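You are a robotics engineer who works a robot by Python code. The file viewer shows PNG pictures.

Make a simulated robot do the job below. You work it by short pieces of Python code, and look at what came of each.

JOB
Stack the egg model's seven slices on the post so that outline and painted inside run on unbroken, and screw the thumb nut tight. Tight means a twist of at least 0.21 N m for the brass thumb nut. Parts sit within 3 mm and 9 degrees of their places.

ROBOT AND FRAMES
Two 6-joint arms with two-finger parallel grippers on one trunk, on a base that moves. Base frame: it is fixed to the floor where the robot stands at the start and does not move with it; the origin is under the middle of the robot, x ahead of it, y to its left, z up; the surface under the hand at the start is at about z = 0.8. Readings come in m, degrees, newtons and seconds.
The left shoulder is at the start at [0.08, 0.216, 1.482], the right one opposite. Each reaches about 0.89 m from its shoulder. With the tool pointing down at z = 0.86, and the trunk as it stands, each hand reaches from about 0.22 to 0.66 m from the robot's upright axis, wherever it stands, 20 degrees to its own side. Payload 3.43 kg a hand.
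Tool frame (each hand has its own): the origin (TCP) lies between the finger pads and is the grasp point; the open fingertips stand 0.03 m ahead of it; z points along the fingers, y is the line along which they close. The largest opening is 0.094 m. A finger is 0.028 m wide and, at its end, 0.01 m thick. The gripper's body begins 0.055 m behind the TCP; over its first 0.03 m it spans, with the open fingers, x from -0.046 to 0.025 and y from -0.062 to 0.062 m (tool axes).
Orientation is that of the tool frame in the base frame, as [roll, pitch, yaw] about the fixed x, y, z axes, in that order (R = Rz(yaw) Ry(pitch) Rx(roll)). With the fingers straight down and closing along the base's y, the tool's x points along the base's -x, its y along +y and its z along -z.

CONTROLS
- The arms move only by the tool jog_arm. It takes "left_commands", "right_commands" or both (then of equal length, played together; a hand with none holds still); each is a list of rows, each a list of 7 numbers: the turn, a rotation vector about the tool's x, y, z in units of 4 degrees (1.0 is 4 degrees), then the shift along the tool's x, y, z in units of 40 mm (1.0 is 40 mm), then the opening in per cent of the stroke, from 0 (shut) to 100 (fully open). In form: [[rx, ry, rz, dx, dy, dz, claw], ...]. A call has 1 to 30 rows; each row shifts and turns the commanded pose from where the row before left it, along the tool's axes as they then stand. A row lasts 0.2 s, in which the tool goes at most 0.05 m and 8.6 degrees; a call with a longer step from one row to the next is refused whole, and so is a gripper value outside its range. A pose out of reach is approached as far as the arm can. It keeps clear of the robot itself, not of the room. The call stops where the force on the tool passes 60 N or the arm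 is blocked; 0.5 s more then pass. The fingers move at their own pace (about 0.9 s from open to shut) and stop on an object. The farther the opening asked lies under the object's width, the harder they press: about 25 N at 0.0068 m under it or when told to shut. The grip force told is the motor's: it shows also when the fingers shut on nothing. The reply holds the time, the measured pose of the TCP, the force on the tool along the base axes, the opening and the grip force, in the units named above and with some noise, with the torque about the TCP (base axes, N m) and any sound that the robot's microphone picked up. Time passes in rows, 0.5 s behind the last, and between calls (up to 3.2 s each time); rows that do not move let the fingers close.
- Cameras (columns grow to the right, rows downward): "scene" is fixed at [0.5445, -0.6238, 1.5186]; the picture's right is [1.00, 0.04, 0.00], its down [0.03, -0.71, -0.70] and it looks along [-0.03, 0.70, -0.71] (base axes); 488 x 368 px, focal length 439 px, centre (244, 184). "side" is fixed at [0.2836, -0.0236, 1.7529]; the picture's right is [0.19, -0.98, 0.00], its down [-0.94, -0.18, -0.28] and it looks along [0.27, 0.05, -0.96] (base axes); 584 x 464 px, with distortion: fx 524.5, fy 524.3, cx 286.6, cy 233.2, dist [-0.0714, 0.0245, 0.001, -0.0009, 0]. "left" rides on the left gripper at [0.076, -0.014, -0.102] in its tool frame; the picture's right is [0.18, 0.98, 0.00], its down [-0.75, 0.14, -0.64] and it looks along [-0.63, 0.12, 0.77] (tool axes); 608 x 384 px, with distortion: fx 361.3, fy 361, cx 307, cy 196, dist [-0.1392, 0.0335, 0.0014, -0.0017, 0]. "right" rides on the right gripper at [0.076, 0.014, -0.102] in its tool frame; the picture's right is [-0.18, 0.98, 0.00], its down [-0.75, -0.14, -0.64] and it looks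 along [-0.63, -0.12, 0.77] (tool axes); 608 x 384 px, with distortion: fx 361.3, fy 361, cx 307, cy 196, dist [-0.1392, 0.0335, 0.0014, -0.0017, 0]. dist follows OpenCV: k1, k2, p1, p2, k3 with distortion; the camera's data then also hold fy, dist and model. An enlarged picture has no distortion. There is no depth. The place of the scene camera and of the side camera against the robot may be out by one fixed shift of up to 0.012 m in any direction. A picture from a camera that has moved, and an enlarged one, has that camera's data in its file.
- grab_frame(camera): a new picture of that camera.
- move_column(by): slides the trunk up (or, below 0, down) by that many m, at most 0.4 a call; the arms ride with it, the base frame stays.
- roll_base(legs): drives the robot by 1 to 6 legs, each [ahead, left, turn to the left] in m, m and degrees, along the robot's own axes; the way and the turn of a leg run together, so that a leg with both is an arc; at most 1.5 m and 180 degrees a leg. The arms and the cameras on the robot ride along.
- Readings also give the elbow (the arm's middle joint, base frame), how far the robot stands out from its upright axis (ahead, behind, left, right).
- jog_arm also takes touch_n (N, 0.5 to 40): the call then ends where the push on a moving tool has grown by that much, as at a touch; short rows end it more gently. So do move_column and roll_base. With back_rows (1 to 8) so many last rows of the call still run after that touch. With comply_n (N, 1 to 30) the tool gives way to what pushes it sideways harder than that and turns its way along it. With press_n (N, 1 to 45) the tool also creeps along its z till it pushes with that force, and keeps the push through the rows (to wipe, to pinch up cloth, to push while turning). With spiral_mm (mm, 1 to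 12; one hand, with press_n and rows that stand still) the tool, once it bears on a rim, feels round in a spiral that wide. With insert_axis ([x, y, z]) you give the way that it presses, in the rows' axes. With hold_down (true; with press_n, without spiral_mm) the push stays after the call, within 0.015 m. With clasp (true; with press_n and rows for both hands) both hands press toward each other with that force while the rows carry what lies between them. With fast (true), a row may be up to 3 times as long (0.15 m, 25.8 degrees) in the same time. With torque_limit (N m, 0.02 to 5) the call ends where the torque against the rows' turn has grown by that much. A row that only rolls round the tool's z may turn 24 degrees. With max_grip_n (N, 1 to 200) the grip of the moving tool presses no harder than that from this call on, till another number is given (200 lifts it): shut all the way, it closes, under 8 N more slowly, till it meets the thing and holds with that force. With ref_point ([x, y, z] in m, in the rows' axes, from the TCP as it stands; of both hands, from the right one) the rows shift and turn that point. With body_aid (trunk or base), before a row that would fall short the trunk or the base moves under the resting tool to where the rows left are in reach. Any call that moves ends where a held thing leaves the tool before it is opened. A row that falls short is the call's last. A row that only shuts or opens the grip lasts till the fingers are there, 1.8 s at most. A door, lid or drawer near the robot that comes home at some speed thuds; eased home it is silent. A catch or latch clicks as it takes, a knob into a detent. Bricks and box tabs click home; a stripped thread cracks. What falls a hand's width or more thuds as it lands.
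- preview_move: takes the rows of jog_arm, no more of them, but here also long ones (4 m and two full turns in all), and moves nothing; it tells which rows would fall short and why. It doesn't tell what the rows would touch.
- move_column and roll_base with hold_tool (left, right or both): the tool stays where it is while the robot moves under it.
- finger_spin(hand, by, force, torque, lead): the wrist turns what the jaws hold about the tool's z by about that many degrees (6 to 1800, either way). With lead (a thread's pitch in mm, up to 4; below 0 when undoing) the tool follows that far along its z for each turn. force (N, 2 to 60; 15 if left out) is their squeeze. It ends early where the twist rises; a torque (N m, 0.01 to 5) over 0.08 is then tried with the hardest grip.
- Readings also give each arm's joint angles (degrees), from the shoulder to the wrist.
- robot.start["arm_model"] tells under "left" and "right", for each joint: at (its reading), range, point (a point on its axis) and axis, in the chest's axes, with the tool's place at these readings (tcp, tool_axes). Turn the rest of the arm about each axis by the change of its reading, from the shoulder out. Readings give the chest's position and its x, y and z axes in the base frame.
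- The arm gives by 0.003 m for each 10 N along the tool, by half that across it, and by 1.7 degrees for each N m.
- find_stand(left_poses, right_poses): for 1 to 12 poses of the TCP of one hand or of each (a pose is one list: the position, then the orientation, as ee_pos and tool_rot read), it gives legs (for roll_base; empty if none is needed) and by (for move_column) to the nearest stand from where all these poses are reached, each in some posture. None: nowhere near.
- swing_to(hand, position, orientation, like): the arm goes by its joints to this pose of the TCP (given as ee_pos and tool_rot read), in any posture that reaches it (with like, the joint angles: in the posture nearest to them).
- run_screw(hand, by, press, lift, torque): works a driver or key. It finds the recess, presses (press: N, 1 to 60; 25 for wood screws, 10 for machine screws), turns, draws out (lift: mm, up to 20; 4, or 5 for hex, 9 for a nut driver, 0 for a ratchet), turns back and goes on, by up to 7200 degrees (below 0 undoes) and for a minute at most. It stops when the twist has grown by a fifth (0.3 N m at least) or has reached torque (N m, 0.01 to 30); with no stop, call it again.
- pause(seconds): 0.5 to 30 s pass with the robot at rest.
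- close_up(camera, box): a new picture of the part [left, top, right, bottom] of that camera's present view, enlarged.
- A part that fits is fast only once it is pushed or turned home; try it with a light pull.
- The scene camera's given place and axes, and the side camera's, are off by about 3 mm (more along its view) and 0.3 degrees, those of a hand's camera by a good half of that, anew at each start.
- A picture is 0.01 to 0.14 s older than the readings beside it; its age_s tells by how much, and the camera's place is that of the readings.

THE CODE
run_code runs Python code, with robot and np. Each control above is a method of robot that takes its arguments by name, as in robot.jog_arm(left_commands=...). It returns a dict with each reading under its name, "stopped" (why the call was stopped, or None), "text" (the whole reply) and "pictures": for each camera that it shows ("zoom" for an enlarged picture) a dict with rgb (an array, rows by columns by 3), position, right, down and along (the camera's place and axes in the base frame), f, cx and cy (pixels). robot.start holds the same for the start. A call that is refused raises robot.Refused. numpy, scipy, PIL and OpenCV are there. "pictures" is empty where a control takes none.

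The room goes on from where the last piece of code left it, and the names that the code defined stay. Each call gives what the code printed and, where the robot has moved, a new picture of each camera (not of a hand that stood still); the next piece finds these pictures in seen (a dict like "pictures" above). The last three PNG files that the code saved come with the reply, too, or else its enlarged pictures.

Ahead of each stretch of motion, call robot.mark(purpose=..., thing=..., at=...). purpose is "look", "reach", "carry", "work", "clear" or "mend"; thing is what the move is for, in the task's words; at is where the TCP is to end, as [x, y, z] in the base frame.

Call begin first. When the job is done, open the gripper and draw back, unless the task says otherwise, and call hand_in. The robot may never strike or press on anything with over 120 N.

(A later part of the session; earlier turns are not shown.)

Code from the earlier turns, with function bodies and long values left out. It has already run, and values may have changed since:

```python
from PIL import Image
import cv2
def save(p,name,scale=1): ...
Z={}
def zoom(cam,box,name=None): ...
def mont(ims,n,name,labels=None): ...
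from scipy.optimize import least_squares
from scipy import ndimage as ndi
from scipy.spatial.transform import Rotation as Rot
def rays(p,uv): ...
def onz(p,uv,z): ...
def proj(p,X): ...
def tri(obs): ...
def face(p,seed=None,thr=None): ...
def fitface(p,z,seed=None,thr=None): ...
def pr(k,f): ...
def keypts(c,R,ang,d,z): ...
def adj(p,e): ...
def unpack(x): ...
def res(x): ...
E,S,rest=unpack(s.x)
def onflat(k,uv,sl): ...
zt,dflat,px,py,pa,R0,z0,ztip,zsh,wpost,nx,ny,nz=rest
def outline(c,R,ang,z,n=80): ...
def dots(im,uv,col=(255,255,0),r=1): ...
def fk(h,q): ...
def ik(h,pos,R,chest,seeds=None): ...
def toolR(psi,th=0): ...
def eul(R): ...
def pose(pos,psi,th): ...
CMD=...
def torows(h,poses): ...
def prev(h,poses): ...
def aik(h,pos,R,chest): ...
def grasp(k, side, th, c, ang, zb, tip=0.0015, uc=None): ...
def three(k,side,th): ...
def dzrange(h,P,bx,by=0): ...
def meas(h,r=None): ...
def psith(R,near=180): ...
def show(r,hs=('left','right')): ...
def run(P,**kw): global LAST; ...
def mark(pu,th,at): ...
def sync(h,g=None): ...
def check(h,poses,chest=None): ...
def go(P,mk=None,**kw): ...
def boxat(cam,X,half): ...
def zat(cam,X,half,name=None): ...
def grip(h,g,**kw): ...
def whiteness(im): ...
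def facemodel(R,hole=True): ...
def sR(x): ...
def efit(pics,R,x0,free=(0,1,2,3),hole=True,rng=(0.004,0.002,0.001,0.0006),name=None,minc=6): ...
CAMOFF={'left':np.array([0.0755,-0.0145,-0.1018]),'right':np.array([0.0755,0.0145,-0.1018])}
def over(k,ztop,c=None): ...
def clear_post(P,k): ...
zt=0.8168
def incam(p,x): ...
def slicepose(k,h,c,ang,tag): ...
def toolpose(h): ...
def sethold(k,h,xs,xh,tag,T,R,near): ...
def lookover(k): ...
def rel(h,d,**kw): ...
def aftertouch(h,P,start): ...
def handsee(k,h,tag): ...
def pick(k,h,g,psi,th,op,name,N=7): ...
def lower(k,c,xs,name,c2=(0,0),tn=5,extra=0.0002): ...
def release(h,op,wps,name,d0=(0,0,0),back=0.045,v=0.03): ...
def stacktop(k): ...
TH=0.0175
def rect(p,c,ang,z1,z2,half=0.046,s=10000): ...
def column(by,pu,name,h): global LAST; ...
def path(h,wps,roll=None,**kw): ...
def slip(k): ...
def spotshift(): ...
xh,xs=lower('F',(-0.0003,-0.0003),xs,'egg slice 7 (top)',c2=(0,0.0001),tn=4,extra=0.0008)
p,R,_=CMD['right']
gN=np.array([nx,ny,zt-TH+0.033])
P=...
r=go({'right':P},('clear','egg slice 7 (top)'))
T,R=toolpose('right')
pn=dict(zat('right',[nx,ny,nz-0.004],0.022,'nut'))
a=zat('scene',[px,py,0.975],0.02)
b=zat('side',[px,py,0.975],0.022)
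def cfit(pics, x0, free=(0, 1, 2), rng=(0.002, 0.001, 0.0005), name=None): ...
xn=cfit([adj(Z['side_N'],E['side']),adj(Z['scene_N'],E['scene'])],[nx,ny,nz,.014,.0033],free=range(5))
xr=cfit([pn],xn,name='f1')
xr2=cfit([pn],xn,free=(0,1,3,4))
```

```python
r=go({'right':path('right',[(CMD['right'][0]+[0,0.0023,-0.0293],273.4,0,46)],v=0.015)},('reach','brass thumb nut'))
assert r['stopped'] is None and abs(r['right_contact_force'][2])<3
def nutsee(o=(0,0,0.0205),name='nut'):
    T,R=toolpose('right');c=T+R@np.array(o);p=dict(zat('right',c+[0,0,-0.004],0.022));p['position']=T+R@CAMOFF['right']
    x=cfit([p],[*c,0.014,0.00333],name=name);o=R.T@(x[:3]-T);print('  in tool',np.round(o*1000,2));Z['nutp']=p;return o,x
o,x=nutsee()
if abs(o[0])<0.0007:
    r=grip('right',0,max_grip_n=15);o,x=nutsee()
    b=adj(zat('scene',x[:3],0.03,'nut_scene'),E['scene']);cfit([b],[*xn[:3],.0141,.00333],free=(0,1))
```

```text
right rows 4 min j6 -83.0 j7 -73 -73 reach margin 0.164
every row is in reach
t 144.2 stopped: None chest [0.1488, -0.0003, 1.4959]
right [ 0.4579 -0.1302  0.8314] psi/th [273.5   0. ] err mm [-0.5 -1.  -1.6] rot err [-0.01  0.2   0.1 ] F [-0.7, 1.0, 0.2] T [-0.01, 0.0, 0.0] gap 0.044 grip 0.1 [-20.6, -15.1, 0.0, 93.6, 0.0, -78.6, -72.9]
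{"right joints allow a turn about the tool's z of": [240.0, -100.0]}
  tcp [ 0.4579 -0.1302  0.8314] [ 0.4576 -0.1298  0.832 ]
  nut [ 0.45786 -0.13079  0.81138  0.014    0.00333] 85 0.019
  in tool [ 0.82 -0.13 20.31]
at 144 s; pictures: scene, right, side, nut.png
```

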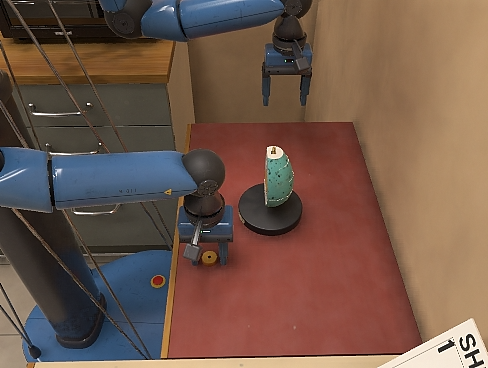

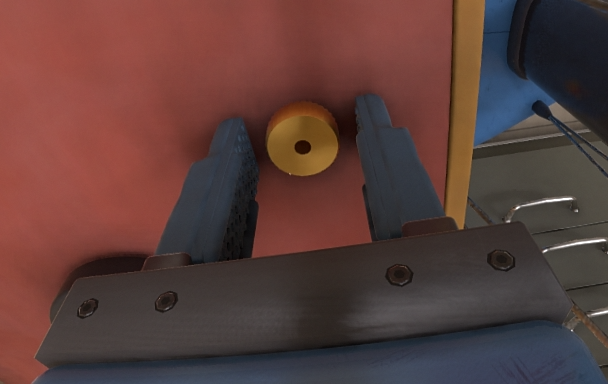

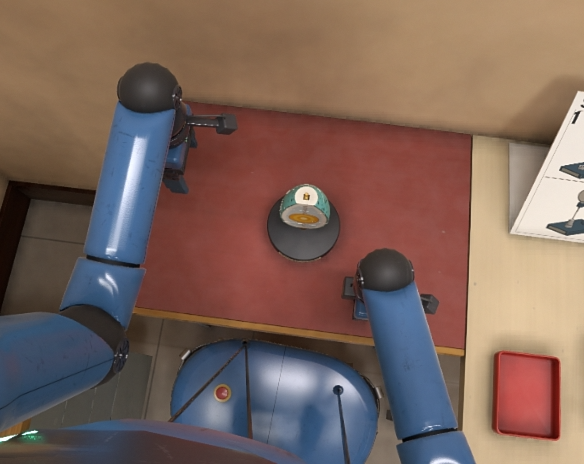

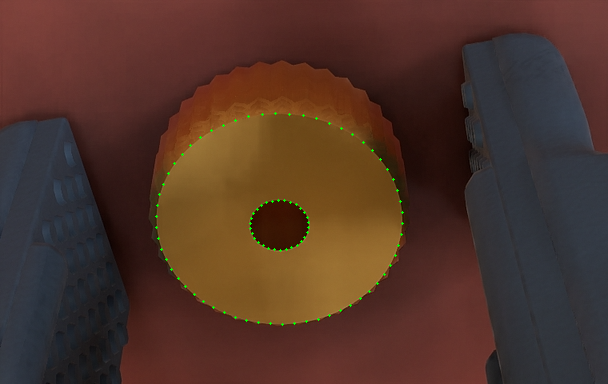

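```python
p,R,_=CMD['right'];q=p+[0,-0.0006,0]
r=run({'right':[(q,R,0),(q,R,0)]},max_grip_n=14)
if r['right_grasp_force']<8: r=robot.pause(seconds=0.6);LAST=r;show(r,['right'])
o,x=nutsee()
assert LAST['right_grasp_force']>8 and 0.027<LAST['right_finger_gap']<0.031
tgt=np.array([px-0.0016,py,ztip+0.004+0.012])-toolR(273.4)@o
P=path('right',[(q+[0.004,0.001,0.03],273.4,0,0),([0.525,-0.09,0.955],273.4,0,0),([0.567,-0.035,tgt[2]+0.004],273.4,0,0),(tgt,273.4,0,0)],v=0.024)
for a,Q,g in P: print('(%.0f,%.0f)'%(1000*np.hypot(a[0]-px,a[1]-py),1000*(a[2]-o[2]-0.012-ztip)),end=' ')
r=go({'right':P},('carry','brass thumb nut'))
assert r['stopped'] is None
o2,x=nutsee()
```

```text
t 145.8 stopped: None chest [0.1495, 0.0003, 1.4953]
right [ 0.4575 -0.1301  0.8318] psi/th [273.5   0. ] err mm [-0.9 -0.3 -1.2] rot err [-0.01  0.2   0.1 ] F [0.0, -0.1, 1.1] T [-0.02, -0.01, 0.01] gap 0.0287 grip 14.5 [-20.4, -15.2, 0.0, 93.8, 0.0, -78.6, -73.1]
{"right joints allow a turn about the tool's z of": [240.0, -100.0]}
  tcp [ 0.4575 -0.1301  0.8318] [ 0.4586 -0.13    0.832 ]
  nut [ 0.4584  -0.13006  0.81154  0.014    0.00333] 77 0.017
  in tool [ 0.03 -0.43 20.38]
(175,-172) (172,-154) (165,-133) (153,-114) (138,-97) (123,-81) (108,-65) (94,-47) (81,-29) (67,-11) (50,4) (28,8) (9,6) (2,4) right rows 14 min j6 -112.4 j7 -73 -61 reach margin 0.173
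every row is in reach
t 149.1 stopped: None chest [0.1497, 0.0003, 1.4953]
right [0.5758 0.0001 1.0182] psi/th [273.5   0. ] err mm [ 1.6  0.  -0.4] rot err [-0.01  0.2   0.1 ] F [0.4, -0.5, -0.9] T [0.02, 0.0, 0.0] gap 0.0286 grip 14.8 [-31.8, 9.8, 0.0, 101.0, 0.0, -110.9, -61.6]
{"right joints allow a turn about the tool's z of": [230.0, -110.0]}
  tcp [0.5758 0.0001 1.0182] [ 0.576  -0.0004  1.0179]
  nut [ 0.57594 -0.00003  0.99772  0.014    0.00333] 73 0.021
  in tool [-0.1  -0.14 20.31]
at 149 s; pictures: scene, right, side, nut.png
```

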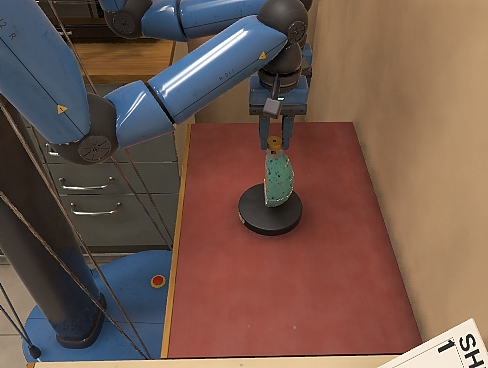

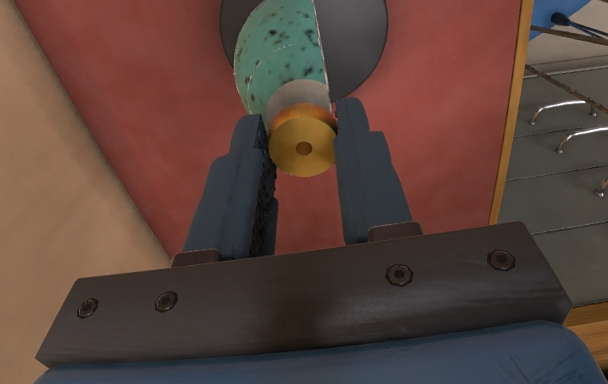

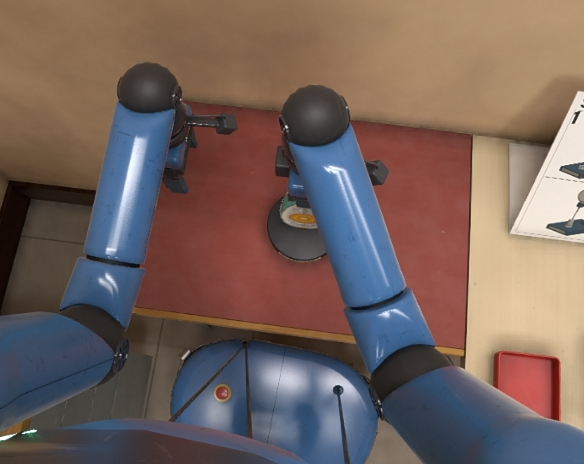

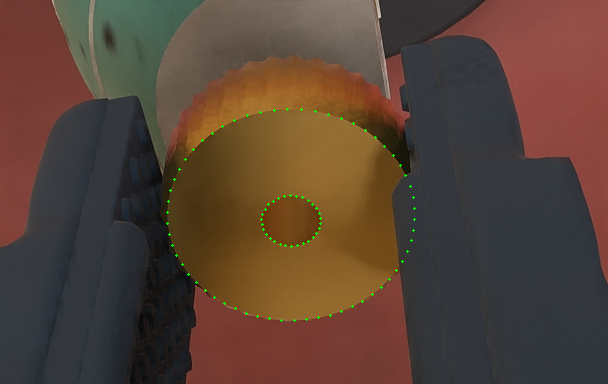

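```python
T,R=toolpose('right');ph=dict(zat('right',[px,py-0.004,0.985],0.028));ph['position']=T+R@CAMOFF['right']
b=adj(zat('scene',[px,py,0.985],0.028),E['scene'])
xn2=cfit([ph],[*(T+R@o2),.014,.00333])
xf=efit([ph],S['F'][2],[0.5759,0,0.9691,183.4],free=(0,1,2),hole=False,rng=(.002,.001,.0006),name='f1')
for z in(0.9975,0.9983,0.9991):
    y=cfit([b],[px,py,z,.0141,.00333],free=(0,1),name='f2')
    g=efit([ph],S['F'][2],[0.5759,0,xn2[2]-(z-0.9691),183.4],free=(0,1),hole=False,rng=(.002,.001,.0006))
    print(z,'scene',np.round(y[:2],4),'hand',np.round(xn2[:2]-g[:2]+[0.5759,0.0],4))
```

```text
tcp [0.5758 0.0001 1.0182] [ 0.576  -0.0004  1.0179]
  nut [ 0.57593 -0.00005  0.99776  0.014    0.00333] 72 0.03
  fit [ 0.5752 -0.0032  0.9789] [183.4   0.    0. ] n 55 med 0.057
  nut [ 0.57611 -0.00042  0.9975   0.0141   0.00333] 75 0.042
  fit [0.5752 0.0005 0.9694] [183.4   0.    0. ] n 54 med 0.170
0.9975 scene [ 0.5761 -0.0004] hand [ 0.5766 -0.0005]
  nut [ 0.57606 -0.00138  0.9983   0.0141   0.00333] 75 0.04
  fit [0.5752 0.0007 0.9686] [183.4   0.    0. ] n 51 med 0.157
0.9983 scene [ 0.5761 -0.0014] hand [ 0.5767 -0.0008]
  nut [ 0.57601 -0.00235  0.9991   0.0141   0.00333] 73 0.045
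  fit [0.5752 0.0011 0.9678] [183.4   0.    0. ] n 49 med 0.152
0.9991 scene [ 0.576  -0.0023] hand [ 0.5767 -0.0011]
at 149 s; pictures: f1.png, f2.png
```

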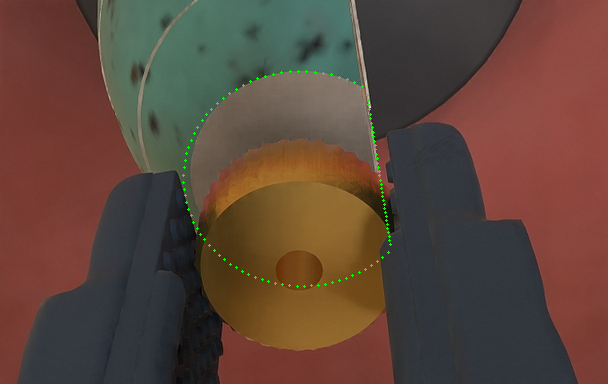

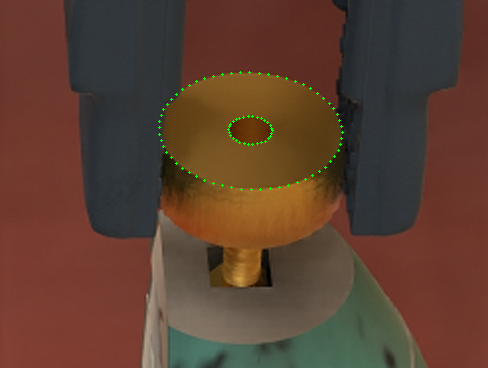

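```python
st=CMD['right'][0].copy()
P=rel('right',[[0.0001,0.0007,-0.002],[0.0001,0.0008,-0.014]],v=0.0018)
r=go({'right':P},('carry','brass thumb nut'),touch_n=3);aftertouch('right',P,st)
def nutz(z,name='f2'):
    b=adj(zat('scene',[px,py,z-0.008],0.028),E['scene'])
    y=cfit([b],[px,py+0.0001,z,.0141,.00333],free=(0,2),rng=(.003,.002,.001,.0005),name=name);print('  nut bottom over top slice mm',round((y[2]-0.012-0.9691)*1000,2));return y
o3,x=nutsee();y=nutz(x[2])
```

```text
right rows 10 min j6 -110.9 j7 -61 -61 reach margin 0.186
every row is in reach
t 151.5 stopped: stopped in row 9 (right hand): the force on the tool changed by as much as was asked; the commanded pose now lies on the row's line, as far along as the tool got chest [0.1496, 0.0004, 1.4953]
right [0.576  0.0011 1.0054] psi/th [273.5   0. ] err mm [1.7 0.2 0.8] rot err [-0.01  0.2   0.1 ] F [0.4, 0.0, 0.4] T [0.03, -0.05, -0.01] gap 0.0286 grip 14.9 [-31.9, 9.4, 0.0, 99.2, 0.0, -108.7, -61.5]
{"right joints allow a turn about the tool's z of": [230.0, -110.0], 'stopped in row 9 (right hand)': "the force on the tool changed by as much as was asked; the commanded pose now lies on the row's line, as far along as the tool got"}
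  tcp [0.576  0.0011 1.0054] [0.5758 0.0005 1.0053]
  tcp [0.576  0.0011 1.0054] [0.5758 0.0005 1.0053]
  nut [0.57568 0.00092 0.98469 0.014   0.00333] 70 0.015
  in tool [-0.15  0.14 20.64]
  nut [0.57611 0.00018 0.98481 0.0141  0.00333] 73 0.033
  nut bottom over top slice mm 3.71
at 151 s; pictures: scene, right, side, nut.png, f2.png
```

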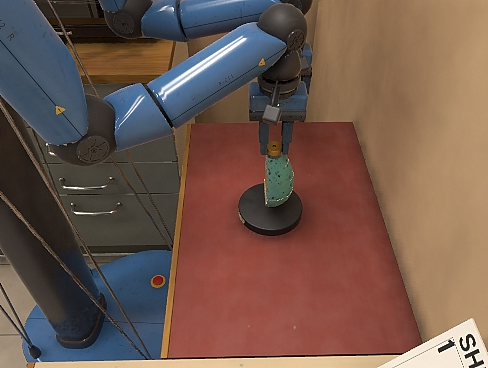

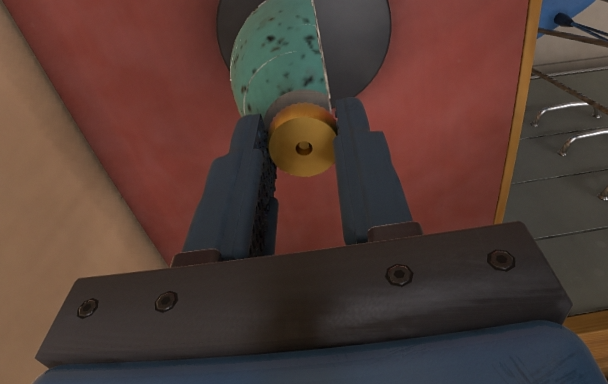

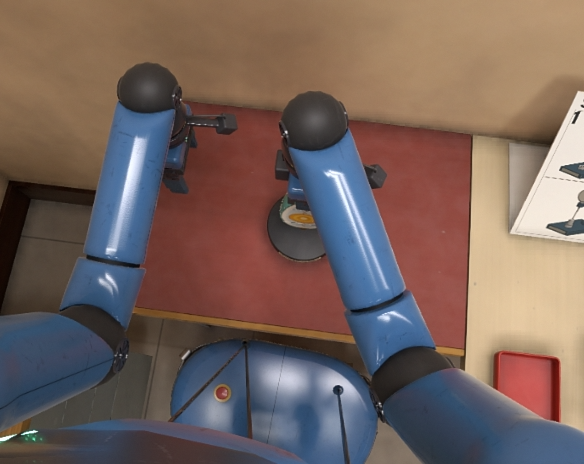

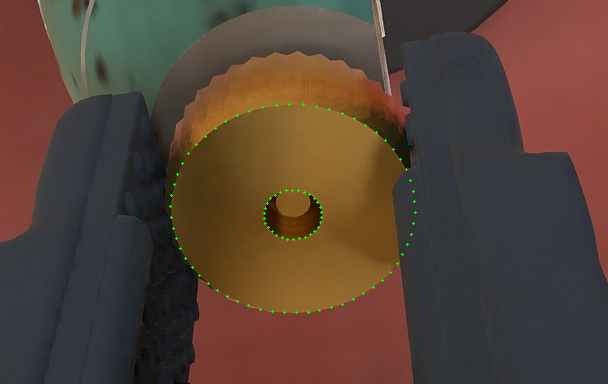

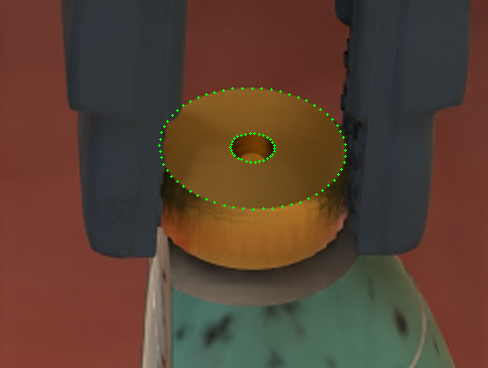

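```python
def turnrows(deg,step,lead=0.0,g=0):
    p,R,_=CMD['right'];n=int(np.ceil(abs(deg)/step))
    return [(p+R[:,2]*lead/1000*deg/360*(i+1)/n,R@Rot.from_euler('z',deg*(i+1)/n,degrees=True).as_matrix(),g) for i in range(n)]
r=go({'right':turnrows(180,18,lead=1.0)},('work','brass thumb nut'),press_n=3,torque_limit=0.15)
print(r['text'].split('chest axes')[1])
sync('right',0)
o3,x=nutsee();y=nutz(x[2])
```

```text
right rows 10 min j6 -108.7 j7 -43 119 reach margin 0.187
every row is in reach
t 154.1 stopped: None chest [0.1493, 0.0003, 1.4953]
right [0.5759 0.0016 1.0049] psi/th [93.  0.] err mm [1.6 0.7 0.1] rot err [ 0.01 -0.1  -0.4 ] F [0.5, -0.3, 3.3] T [0.02, 0.05, 0.01] gap 0.0286 grip 14.8 [-32.0, 9.3, 0.0, 99.2, 0.0, -108.4, 119.0]
{"right joints allow a turn about the tool's z of": [50.0, -290.0]}
: [[1.0, 0.0, 0.0001], [0.0, 1.0, 0.0], [-0.0001, 0.0, 1.0]]
  tcp [0.5759 0.0016 1.0049] [0.5754 0.001  1.0046]
  nut [0.5762  0.00094 0.98416 0.014   0.00333] 83 0.016
  in tool [-0.38  0.47 20.61]
  nut [0.57613 0.00018 0.98428 0.0141  0.00333] 69 0.043
  nut bottom over top slice mm 3.18
at 154 s; pictures: scene, right, side, nut.png, f2.png
```

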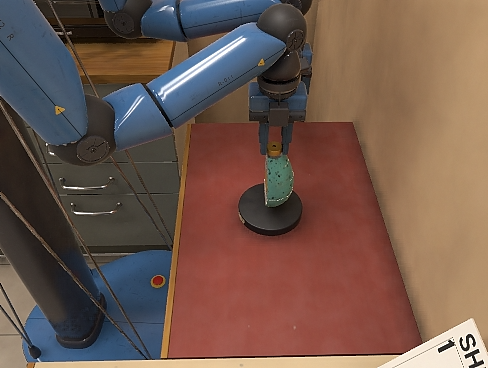

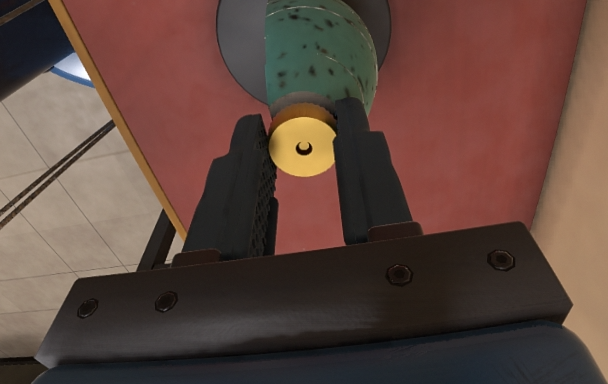

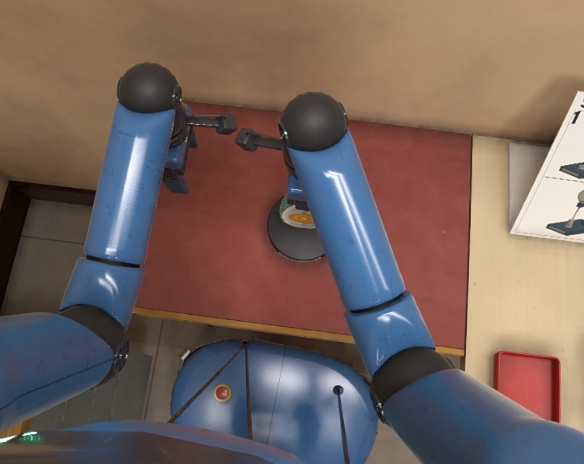

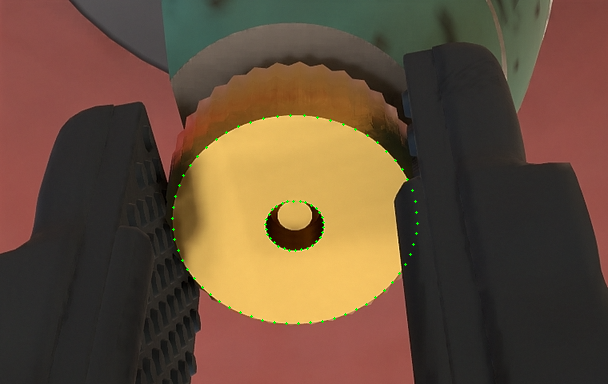

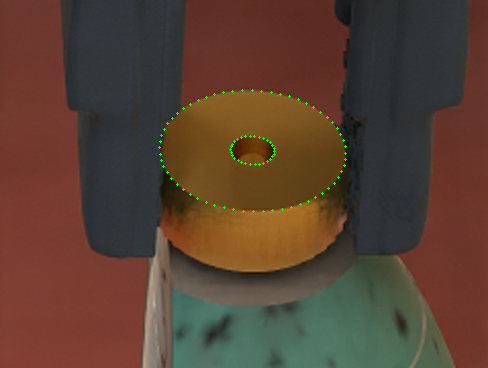

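```python
mark('work','brass thumb nut',CMD['right'][0]-[0,0,0.003])
r=robot.finger_spin(hand='right',by=1170,force=12,lead=1.0);LAST=r;show(r,['right'])
print(r['text'].split('chest axes')[1])
sync('right',r['right_finger_gap']/0.094*100)
o3,x=nutsee();y=nutz(x[2])
```

```text
t 209.1 stopped: None chest [0.1498, 0.0004, 1.4953]
right [0.5757 0.0006 1.0014] psi/th [183.    0.5] err mm [-0.2 -1.  -3.5] rot err [ 0.04  0.71 90.  ] F [-0.1, 0.0, 0.0] T [-0.03, 0.03, 0.02] gap 0.0448 grip 0.0 [-32.0, 9.5, 0.0, 98.1, 0.0, -108.2, 29.0]
{'left_mean force': [0.03, -0.18, 0.28], 'right_mean force': [-0.56, -0.34, 0.78], 'fingers rolled': 1170.0, 'strokes': 8}
: [[1.0, 0.0, -0.0003], [0.0, 1.0, 0.0], [0.0003, 0.0, 1.0]]
fingers rolled: 1170.0
strokes: 8
  tcp [0.5757 0.0006 1.0014] [0.5756 0.001  0.9999]
  nut [0.57502 0.00096 0.98108 0.014   0.00333] 90 0.021
  in tool [ 0.43  0.28 19.57]
  nut [0.5761  0.00018 0.98132 0.0141  0.00333] 10 0.072
  nut bottom over top slice mm 0.22
at 209 s; pictures: scene, right, side, nut.png, f2.png
```

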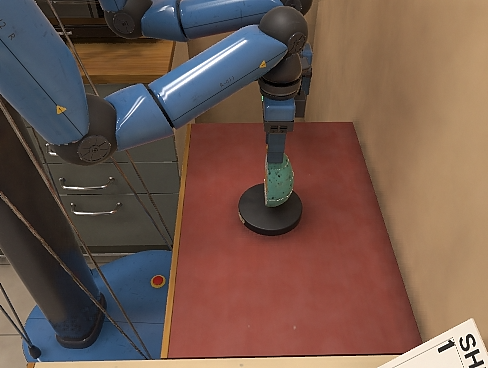

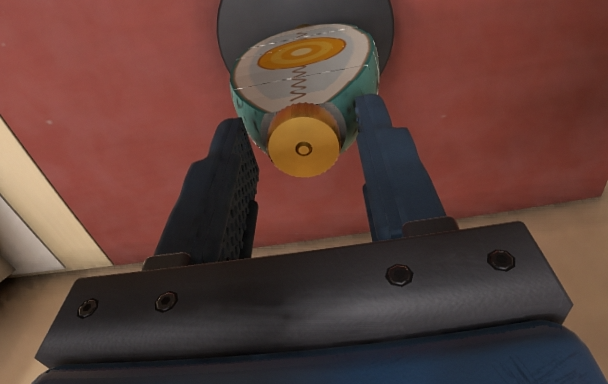

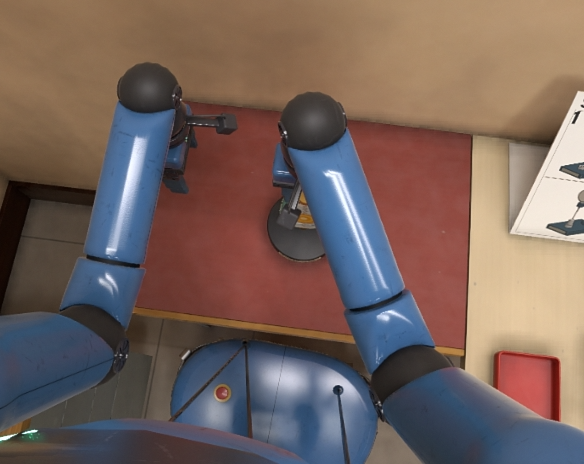

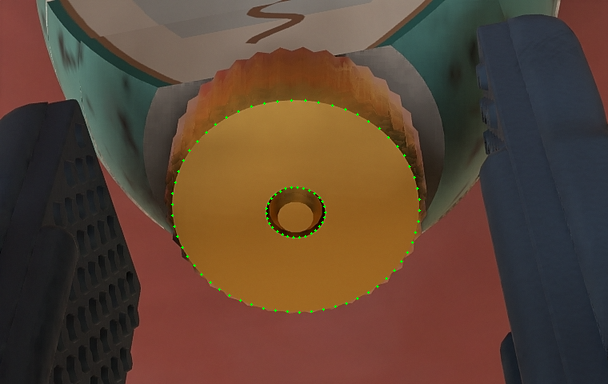

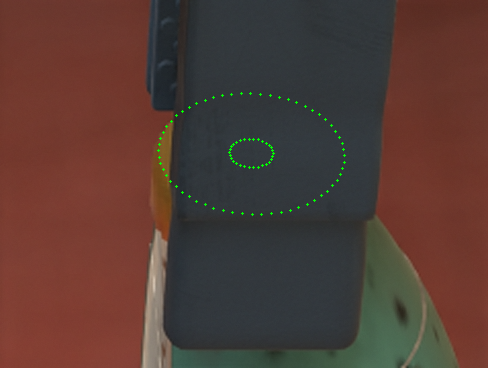

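```python
Z['base_before']=zat('scene',[px-0.03,py-0.02,0.815],0.06)
Z['nut_before']=Z['nutp']
mark('work','brass thumb nut',CMD['right'][0])
r=grip('right',0,max_grip_n=200)
r=go({'right':turnrows(90,3,lead=1.0)},('work','brass thumb nut'),torque_limit=0.12)
print(r['text'].split('chest axes')[1])
sync('right',0)
r=robot.pause(seconds=0.6);LAST=r;show(r,['right'])
o3,x=nutsee()
mont([Z['base_before']['rgb'],zat('scene',[px-0.03,py-0.02,0.815],0.06)['rgb']],2,'base.png')
```

```text
t 210.2 stopped: None chest [0.1497, 0.0003, 1.4953]
right [0.5752 0.0006 1.0017] psi/th [183.    0.5] err mm [-0.5  0.   0.3] rot err [0. 0. 0.] F [-0.2, -0.1, -0.2] T [0.01, 0.03, 0.04] gap 0.0288 grip 25.0 [-32.0, 9.5, 0.0, 98.2, 0.0, -108.3, 29.0]
{'left_mean force': [0.11, -0.08, 0.12], 'right_mean force': [-0.39, -0.2, 0.18], "right joints allow a turn about the tool's z of": [140.0, -200.0]}
right rows 30 min j6 -108.4 j7 32 119 reach margin 0.182
every row is in reach
t 215.0 stopped: stopped in row 14 (right hand): the torque grew by the amount asked; the commanded pose is now the measured one chest [0.1493, 0.0004, 1.4953]
right [0.5752 0.0007 1.0016] psi/th [145.8   0.2] err mm [-0.5  0.1  0.4] rot err [ 0.45  0.25 52.8 ] F [0.4, -0.2, 0.4] T [-0.05, 0.04, -0.09] gap 0.0288 grip 24.7 [-32.0, 9.5, 0.0, 98.1, 0.0, -108.2, 66.1]
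{"right joints allow a turn about the tool's z of": [100.0, -230.0], 'stopped in row 14 (right hand)': 'the torque grew by the amount asked; the commanded pose is now the measured one'}
: [[1.0, 0.0, 0.0001], [0.0, 1.0, 0.0], [-0.0001, 0.0, 1.0]]
stopped in row 14 (right hand): the torque grew by the amount asked; the commanded pose is now the measured one
t 215.6 stopped: None chest [0.1494, 0.0003, 1.4953]
right [0.5752 0.0007 1.0016] psi/th [146.    0.3] err mm [0. 0. 0.] rot err [0.06 0.08 0.2 ] F [-0.9, 0.5, 0.1] T [0.06, -0.05, -0.09] gap 0.0288 grip 24.5 [-32.0, 9.5, 0.0, 98.1, 0.0, -108.2, 66.1]
{'left_mean force': [-0.37, -0.02, -0.26], 'right_mean force': [-0.76, 0.16, 0.36]}
  tcp [0.5752 0.0007 1.0016] [0.5753 0.0009 1.    ]
  nut [0.57521 0.00056 0.98123 0.014   0.00333] 82 0.014
  in tool [-0.19 -0.04 19.58]
at 216 s; pictures: scene, right, side, nut.png, base.png
```

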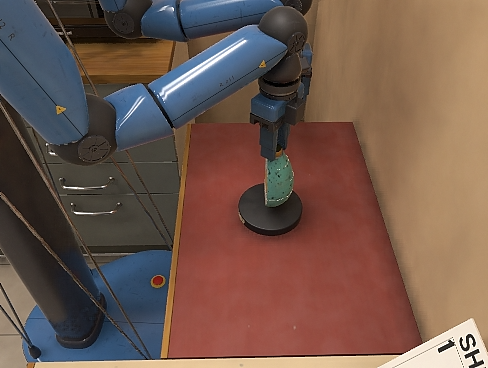

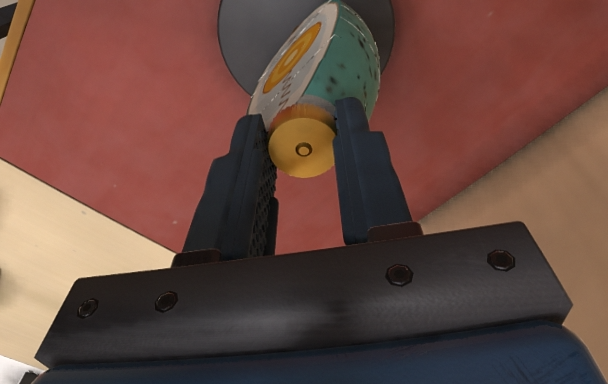

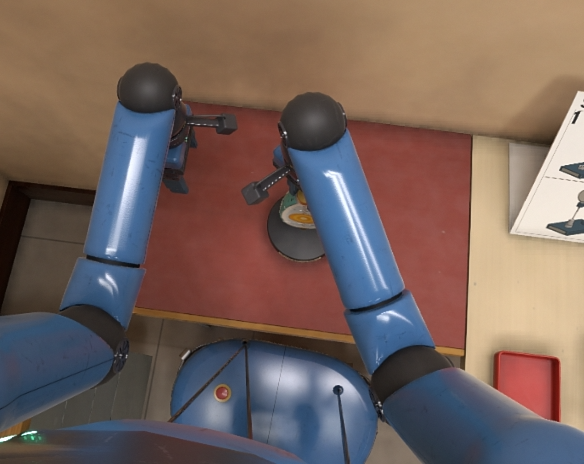

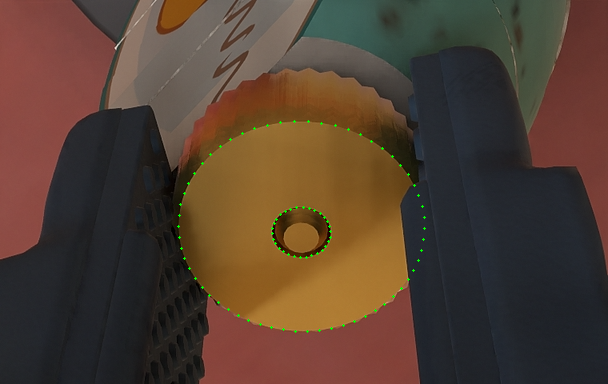

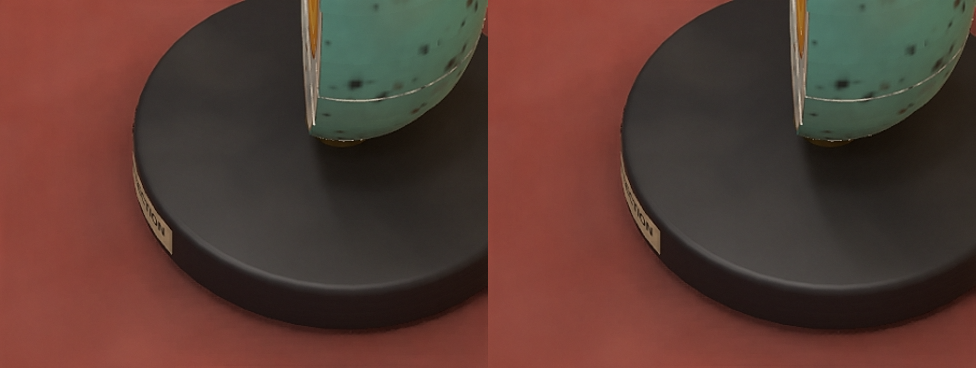

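```python
r=go({'right':turnrows(6,1.5,lead=1.0)},('work','brass thumb nut'),torque_limit=0.33)
print(r['text'].split('chest axes')[1])
if r['stopped']: sync('right',0)
def tq(n=3):
    global LAST
    v=[LAST['right_wrist_torque'][2]]
    for i in range(n):
        LAST=robot.pause(seconds=0.5);v.append(LAST['right_wrist_torque'][2])
    print('torque',v,np.mean(v));return np.mean(v)
tq(2)
```

```text
right rows 4 min j6 -108.4 j7 68 72 reach margin 0.182
every row is in reach
t 216.7 stopped: None chest [0.1495, 0.0003, 1.4953]
right [0.5753 0.0006 1.0016] psi/th [140.1   0.2] err mm [ 0.1 -0.1  0. ] rot err [0.05 0.03 0.3 ] F [-1.0, 0.3, 0.9] T [0.0, 0.03, 0.13] gap 0.0288 grip 24.8 [-31.9, 9.5, 0.0, 98.1, 0.1, -108.2, 71.7]
{"right joints allow a turn about the tool's z of": [100.0, -240.0]}
: [[1.0, 0.0, -0.0001], [0.0, 1.0, 0.0], [0.0001, 0.0, 1.0]]
torque [0.13, 0.11, 0.06] 0.09999999999999999
at 218 s; pictures: scene, right, side
```

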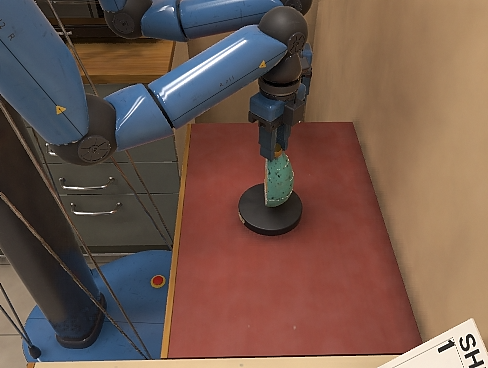

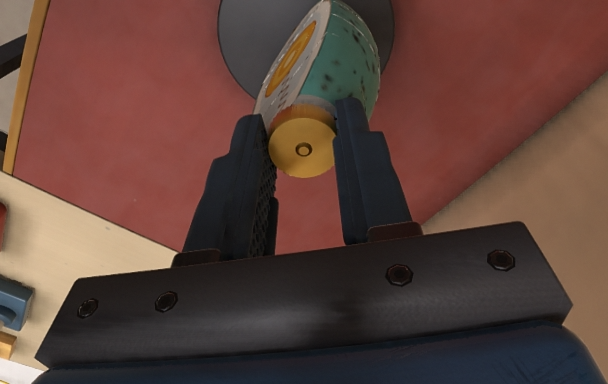

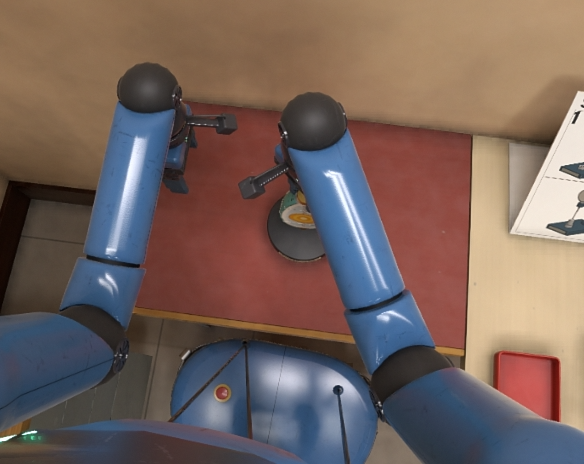

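```python
def baseshift():
    b=zat('scene',[px-0.03,py-0.02,0.815],0.06);a=Z['base_before']['rgb'][195:260,140:180,0].astype(np.float32)
    m=cv2.matchTemplate(b['rgb'][165:290,110:210,0].astype(np.float32),a,cv2.TM_CCOEFF_NORMED);j=np.array(np.unravel_index(m.argmax(),m.shape))-30
    mont([Z['base_before']['rgb'],b['rgb']],2,'base.png');print('label moved px',j,m.max());return np.abs(j).max()
r=go({'right':turnrows(24,2,lead=1.0)},('work','brass thumb nut'),torque_limit=0.2)
print(r['text'].split('chest axes')[1])
if r['stopped']: sync('right',0)
t=tq(2);baseshift()
```

```text
right rows 12 min j6 -108.4 j7 74 96 reach margin 0.182
every row is in reach
t 220.9 stopped: None chest [0.1498, 0.0004, 1.4952]
right [0.5753 0.0007 1.0015] psi/th [116.3   0. ] err mm [ 0.1  0.  -0. ] rot err [0.08 0.   0.5 ] F [-0.8, 0.3, -1.3] T [0.08, 0.06, 0.09] gap 0.0288 grip 25.3 [-32.0, 9.4, 0.0, 98.2, 0.1, -108.2, 95.7]
{"right joints allow a turn about the tool's z of": [70.0, -260.0]}
: [[1.0, 0.0, -0.0003], [0.0, 1.0, 0.0], [0.0003, 0.0, 1.0]]
torque [0.09, 0.06, 0.04] 0.06333333333333334
label moved px [0 0] 0.9991375
at 222 s; pictures: scene, right, side, base.png
```

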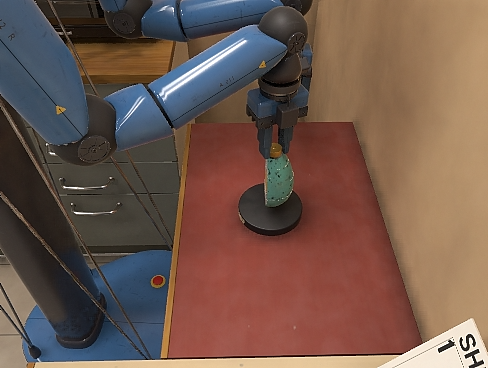

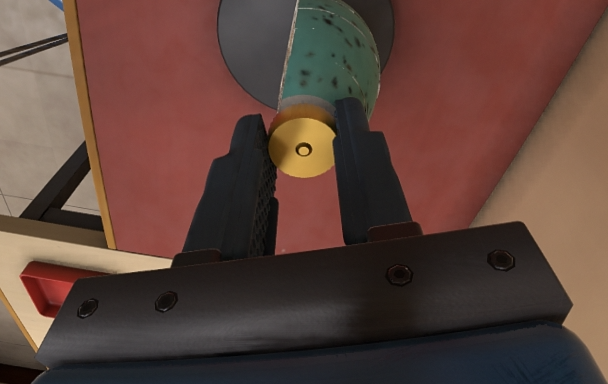

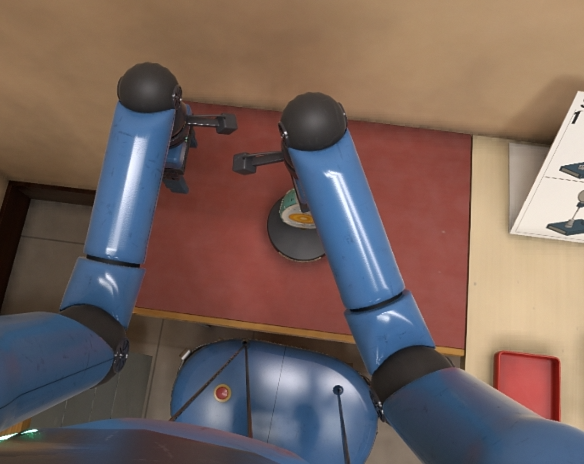

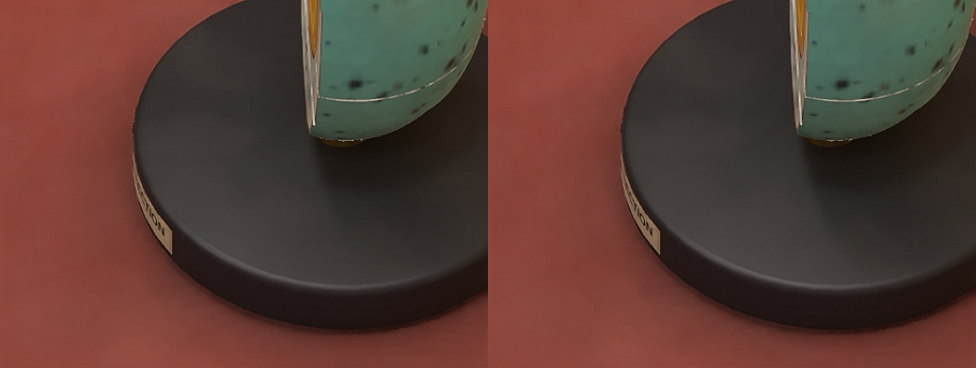

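```python
q=Z['nutp'];xq=x.copy()
o3,x=nutsee(name=None);p=Z['nutp']
def unroll(p,x):
    a0=np.arctan2(*(p['position']-x[:3])[1::-1]);A,Rr=np.meshgrid(a0+np.radians(np.arange(-50,50,0.1)),np.arange(0.0165,0.0125,-0.00003))
    X=np.c_[x[0]+(Rr*np.cos(A)).ravel(),x[1]+(Rr*np.sin(A)).ravel(),np.full(A.size,x[2]-0.012)]
    uv=(proj(p,X)-.5).reshape(*A.shape,2).astype(np.float32)
    return np.clip(cv2.remap(p['rgb'],uv[...,0],uv[...,1],cv2.INTER_CUBIC)*1.6,0,255).astype(np.uint8)
UN=[unroll(Z['nut_before'],np.array([0.57502,0.00096,0.98108])),unroll(q,xq),unroll(p,x)]
Image.fromarray(np.vstack(UN)).save('knurl.png');save(p,'nut.png')
y=nutz(x[2])
```

```text
tcp [0.5753 0.0007 1.0015] [0.5755 0.0004 1.0002]
  nut [0.5755  0.00035 0.98128 0.014   0.00333] 82 0.016
  in tool [-0.28  0.18 19.58]
  nut [0.5761  0.00018 0.98088 0.0141  0.00333] 51 0.047
  nut bottom over top slice mm -0.22
at 222 s; pictures: knurl.png, nut.png, f2.png
```

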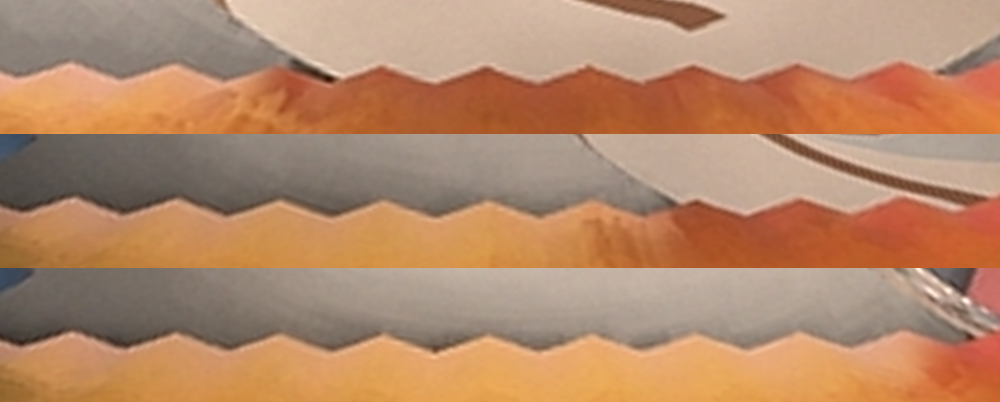

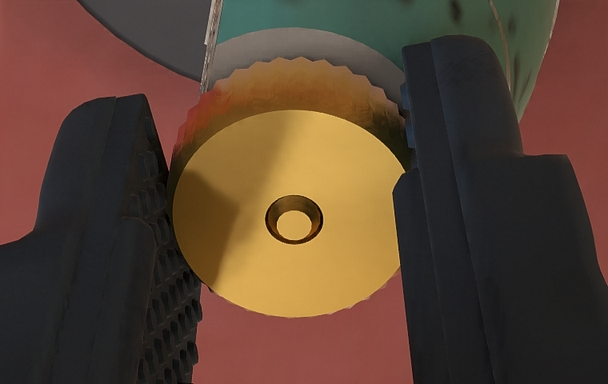

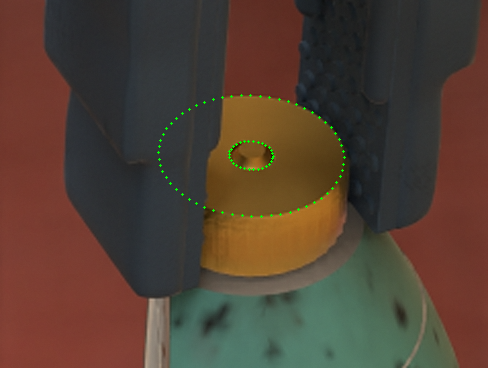

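```python
r=go({'right':turnrows(27,2,lead=1.0)},('work','brass thumb nut'),torque_limit=0.25)
print(r['text'].split('chest axes')[1])
if r['stopped']: sync('right',0)
baseshift()
o3,x=nutsee(name=None);UN.append(unroll(Z['nutp'],x));Image.fromarray(np.vstack(UN)).save('knurl.png')
```

```text
right rows 14 min j6 -108.4 j7 98 123 reach margin 0.183
every row is in reach
t 226.4 stopped: None chest [0.15, 0.0004, 1.4952]
right [0.5754 0.0006 1.0015] psi/th [89.3 -0.1] err mm [ 0.2 -0.1  0.1] rot err [ 0.21 -0.04  0.5 ] F [-1.5, 0.5, -3.9] T [-0.01, -0.06, 0.13] gap 0.0288 grip 25.0 [-31.9, 9.4, 0.0, 98.3, 0.2, -108.1, 122.6]
{"right joints allow a turn about the tool's z of": [40.0, -290.0]}
: [[1.0, 0.0, -0.0005], [0.0, 1.0, -0.0001], [0.0005, 0.0001, 1.0]]
label moved px [0 0] 0.999094
  tcp [0.5754 0.0006 1.0015] [0.5756 0.0009 1.0001]
  nut [0.5754  0.0005  0.98107 0.014   0.00333] 82 0.013
  in tool [-0.19  0.03 19.72]
at 226 s; pictures: scene, right, side, base.png, knurl.png
```

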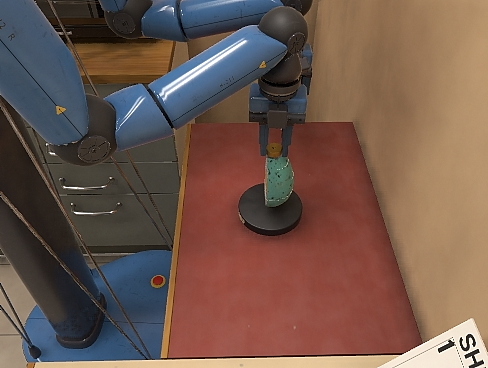

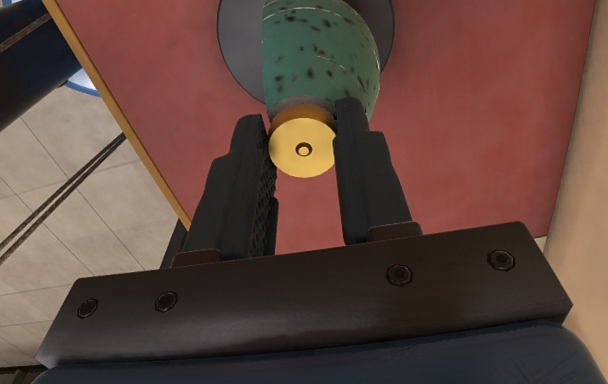

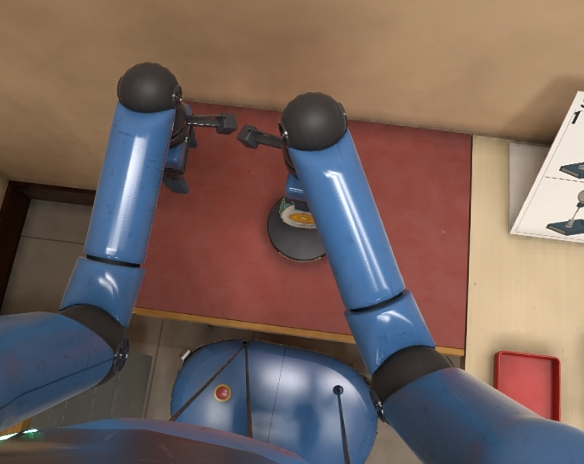

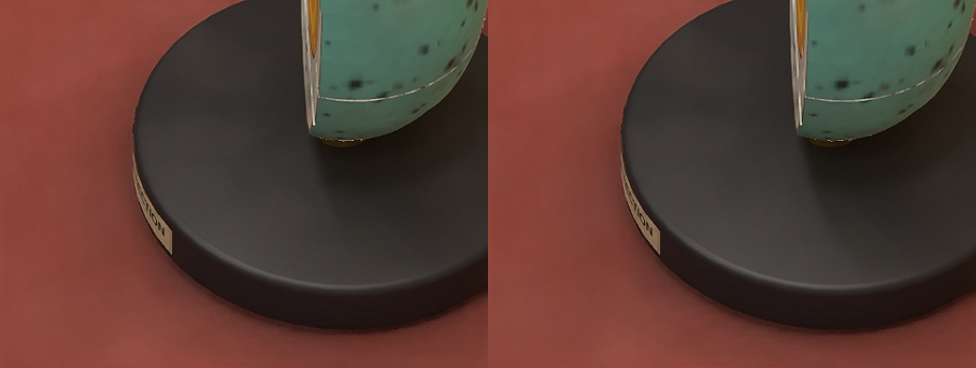

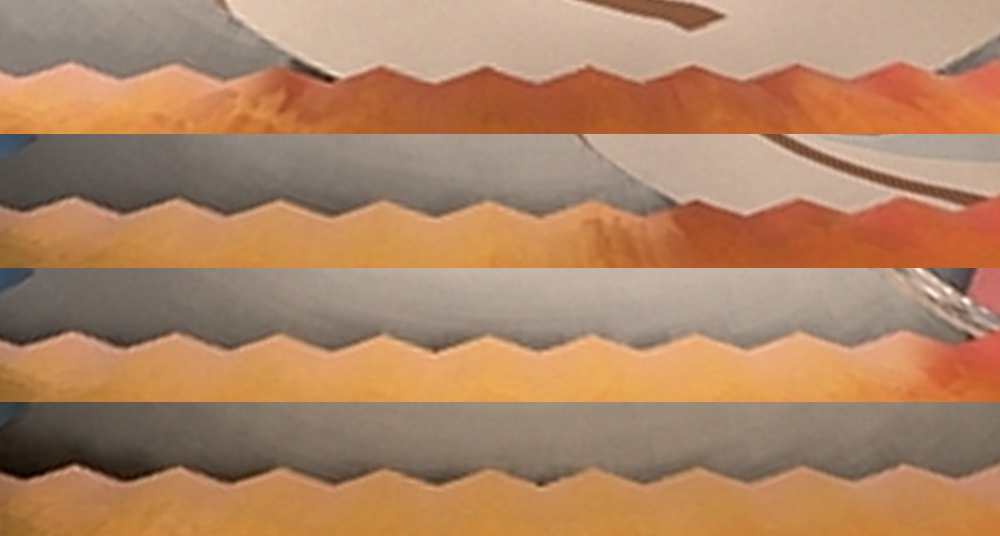

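```python
t=tq(3)
r=go({'right':turnrows(34,2,lead=5.0)},('work','brass thumb nut'),torque_limit=round(float(0.29-t),3))
print(r['text'].split('chest axes')[1])
if r['stopped']: sync('right',0)
baseshift()
o3,x=nutsee(name=None);UN.append(unroll(Z['nutp'],x));Image.fromarray(np.vstack(UN)).save('knurl.png')
```

```text
torque [0.13, 0.13, 0.08, 0.11] 0.1125
right rows 17 min j6 -108.3 j7 125 157 reach margin 0.182
every row is in reach
t 231.1 stopped: stopped in row 10 (right hand): the torque grew by the amount asked; the commanded pose is now the measured one chest [0.1493, 0.001, 1.4957]
right [0.5755 0.0009 1.0016] psi/th [72.5 -0.5] err mm [0.3 0.2 0.6] rot err [ 0.1   0.19 17.7 ] F [0.3, -0.8, 0.0] T [-0.08, -0.11, -0.16] gap 0.0285 grip 25.3 [-32.1, 9.6, 0.0, 98.1, -0.1, -108.3, 139.6]
{"right joints allow a turn about the tool's z of": [30.0, -310.0], 'stopped in row 10 (right hand)': 'the torque grew by the amount asked; the commanded pose is now the measured one'}
: [[1.0, 0.0, -0.0006], [0.0, 1.0, -0.0001], [0.0006, 0.0001, 1.0]]
stopped in row 10 (right hand): the torque grew by the amount asked; the commanded pose is now the measured one
label moved px [0 0] 0.9986617
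  tcp [0.5755 0.0009 1.0016] [0.5751 0.0021 1.0009]
  nut [0.57521 0.00077 0.98138 0.014   0.00333] 80 0.012
  in tool [-0.53  0.28 19.87]
at 231 s; pictures: scene, right, side, base.png, knurl.png
```

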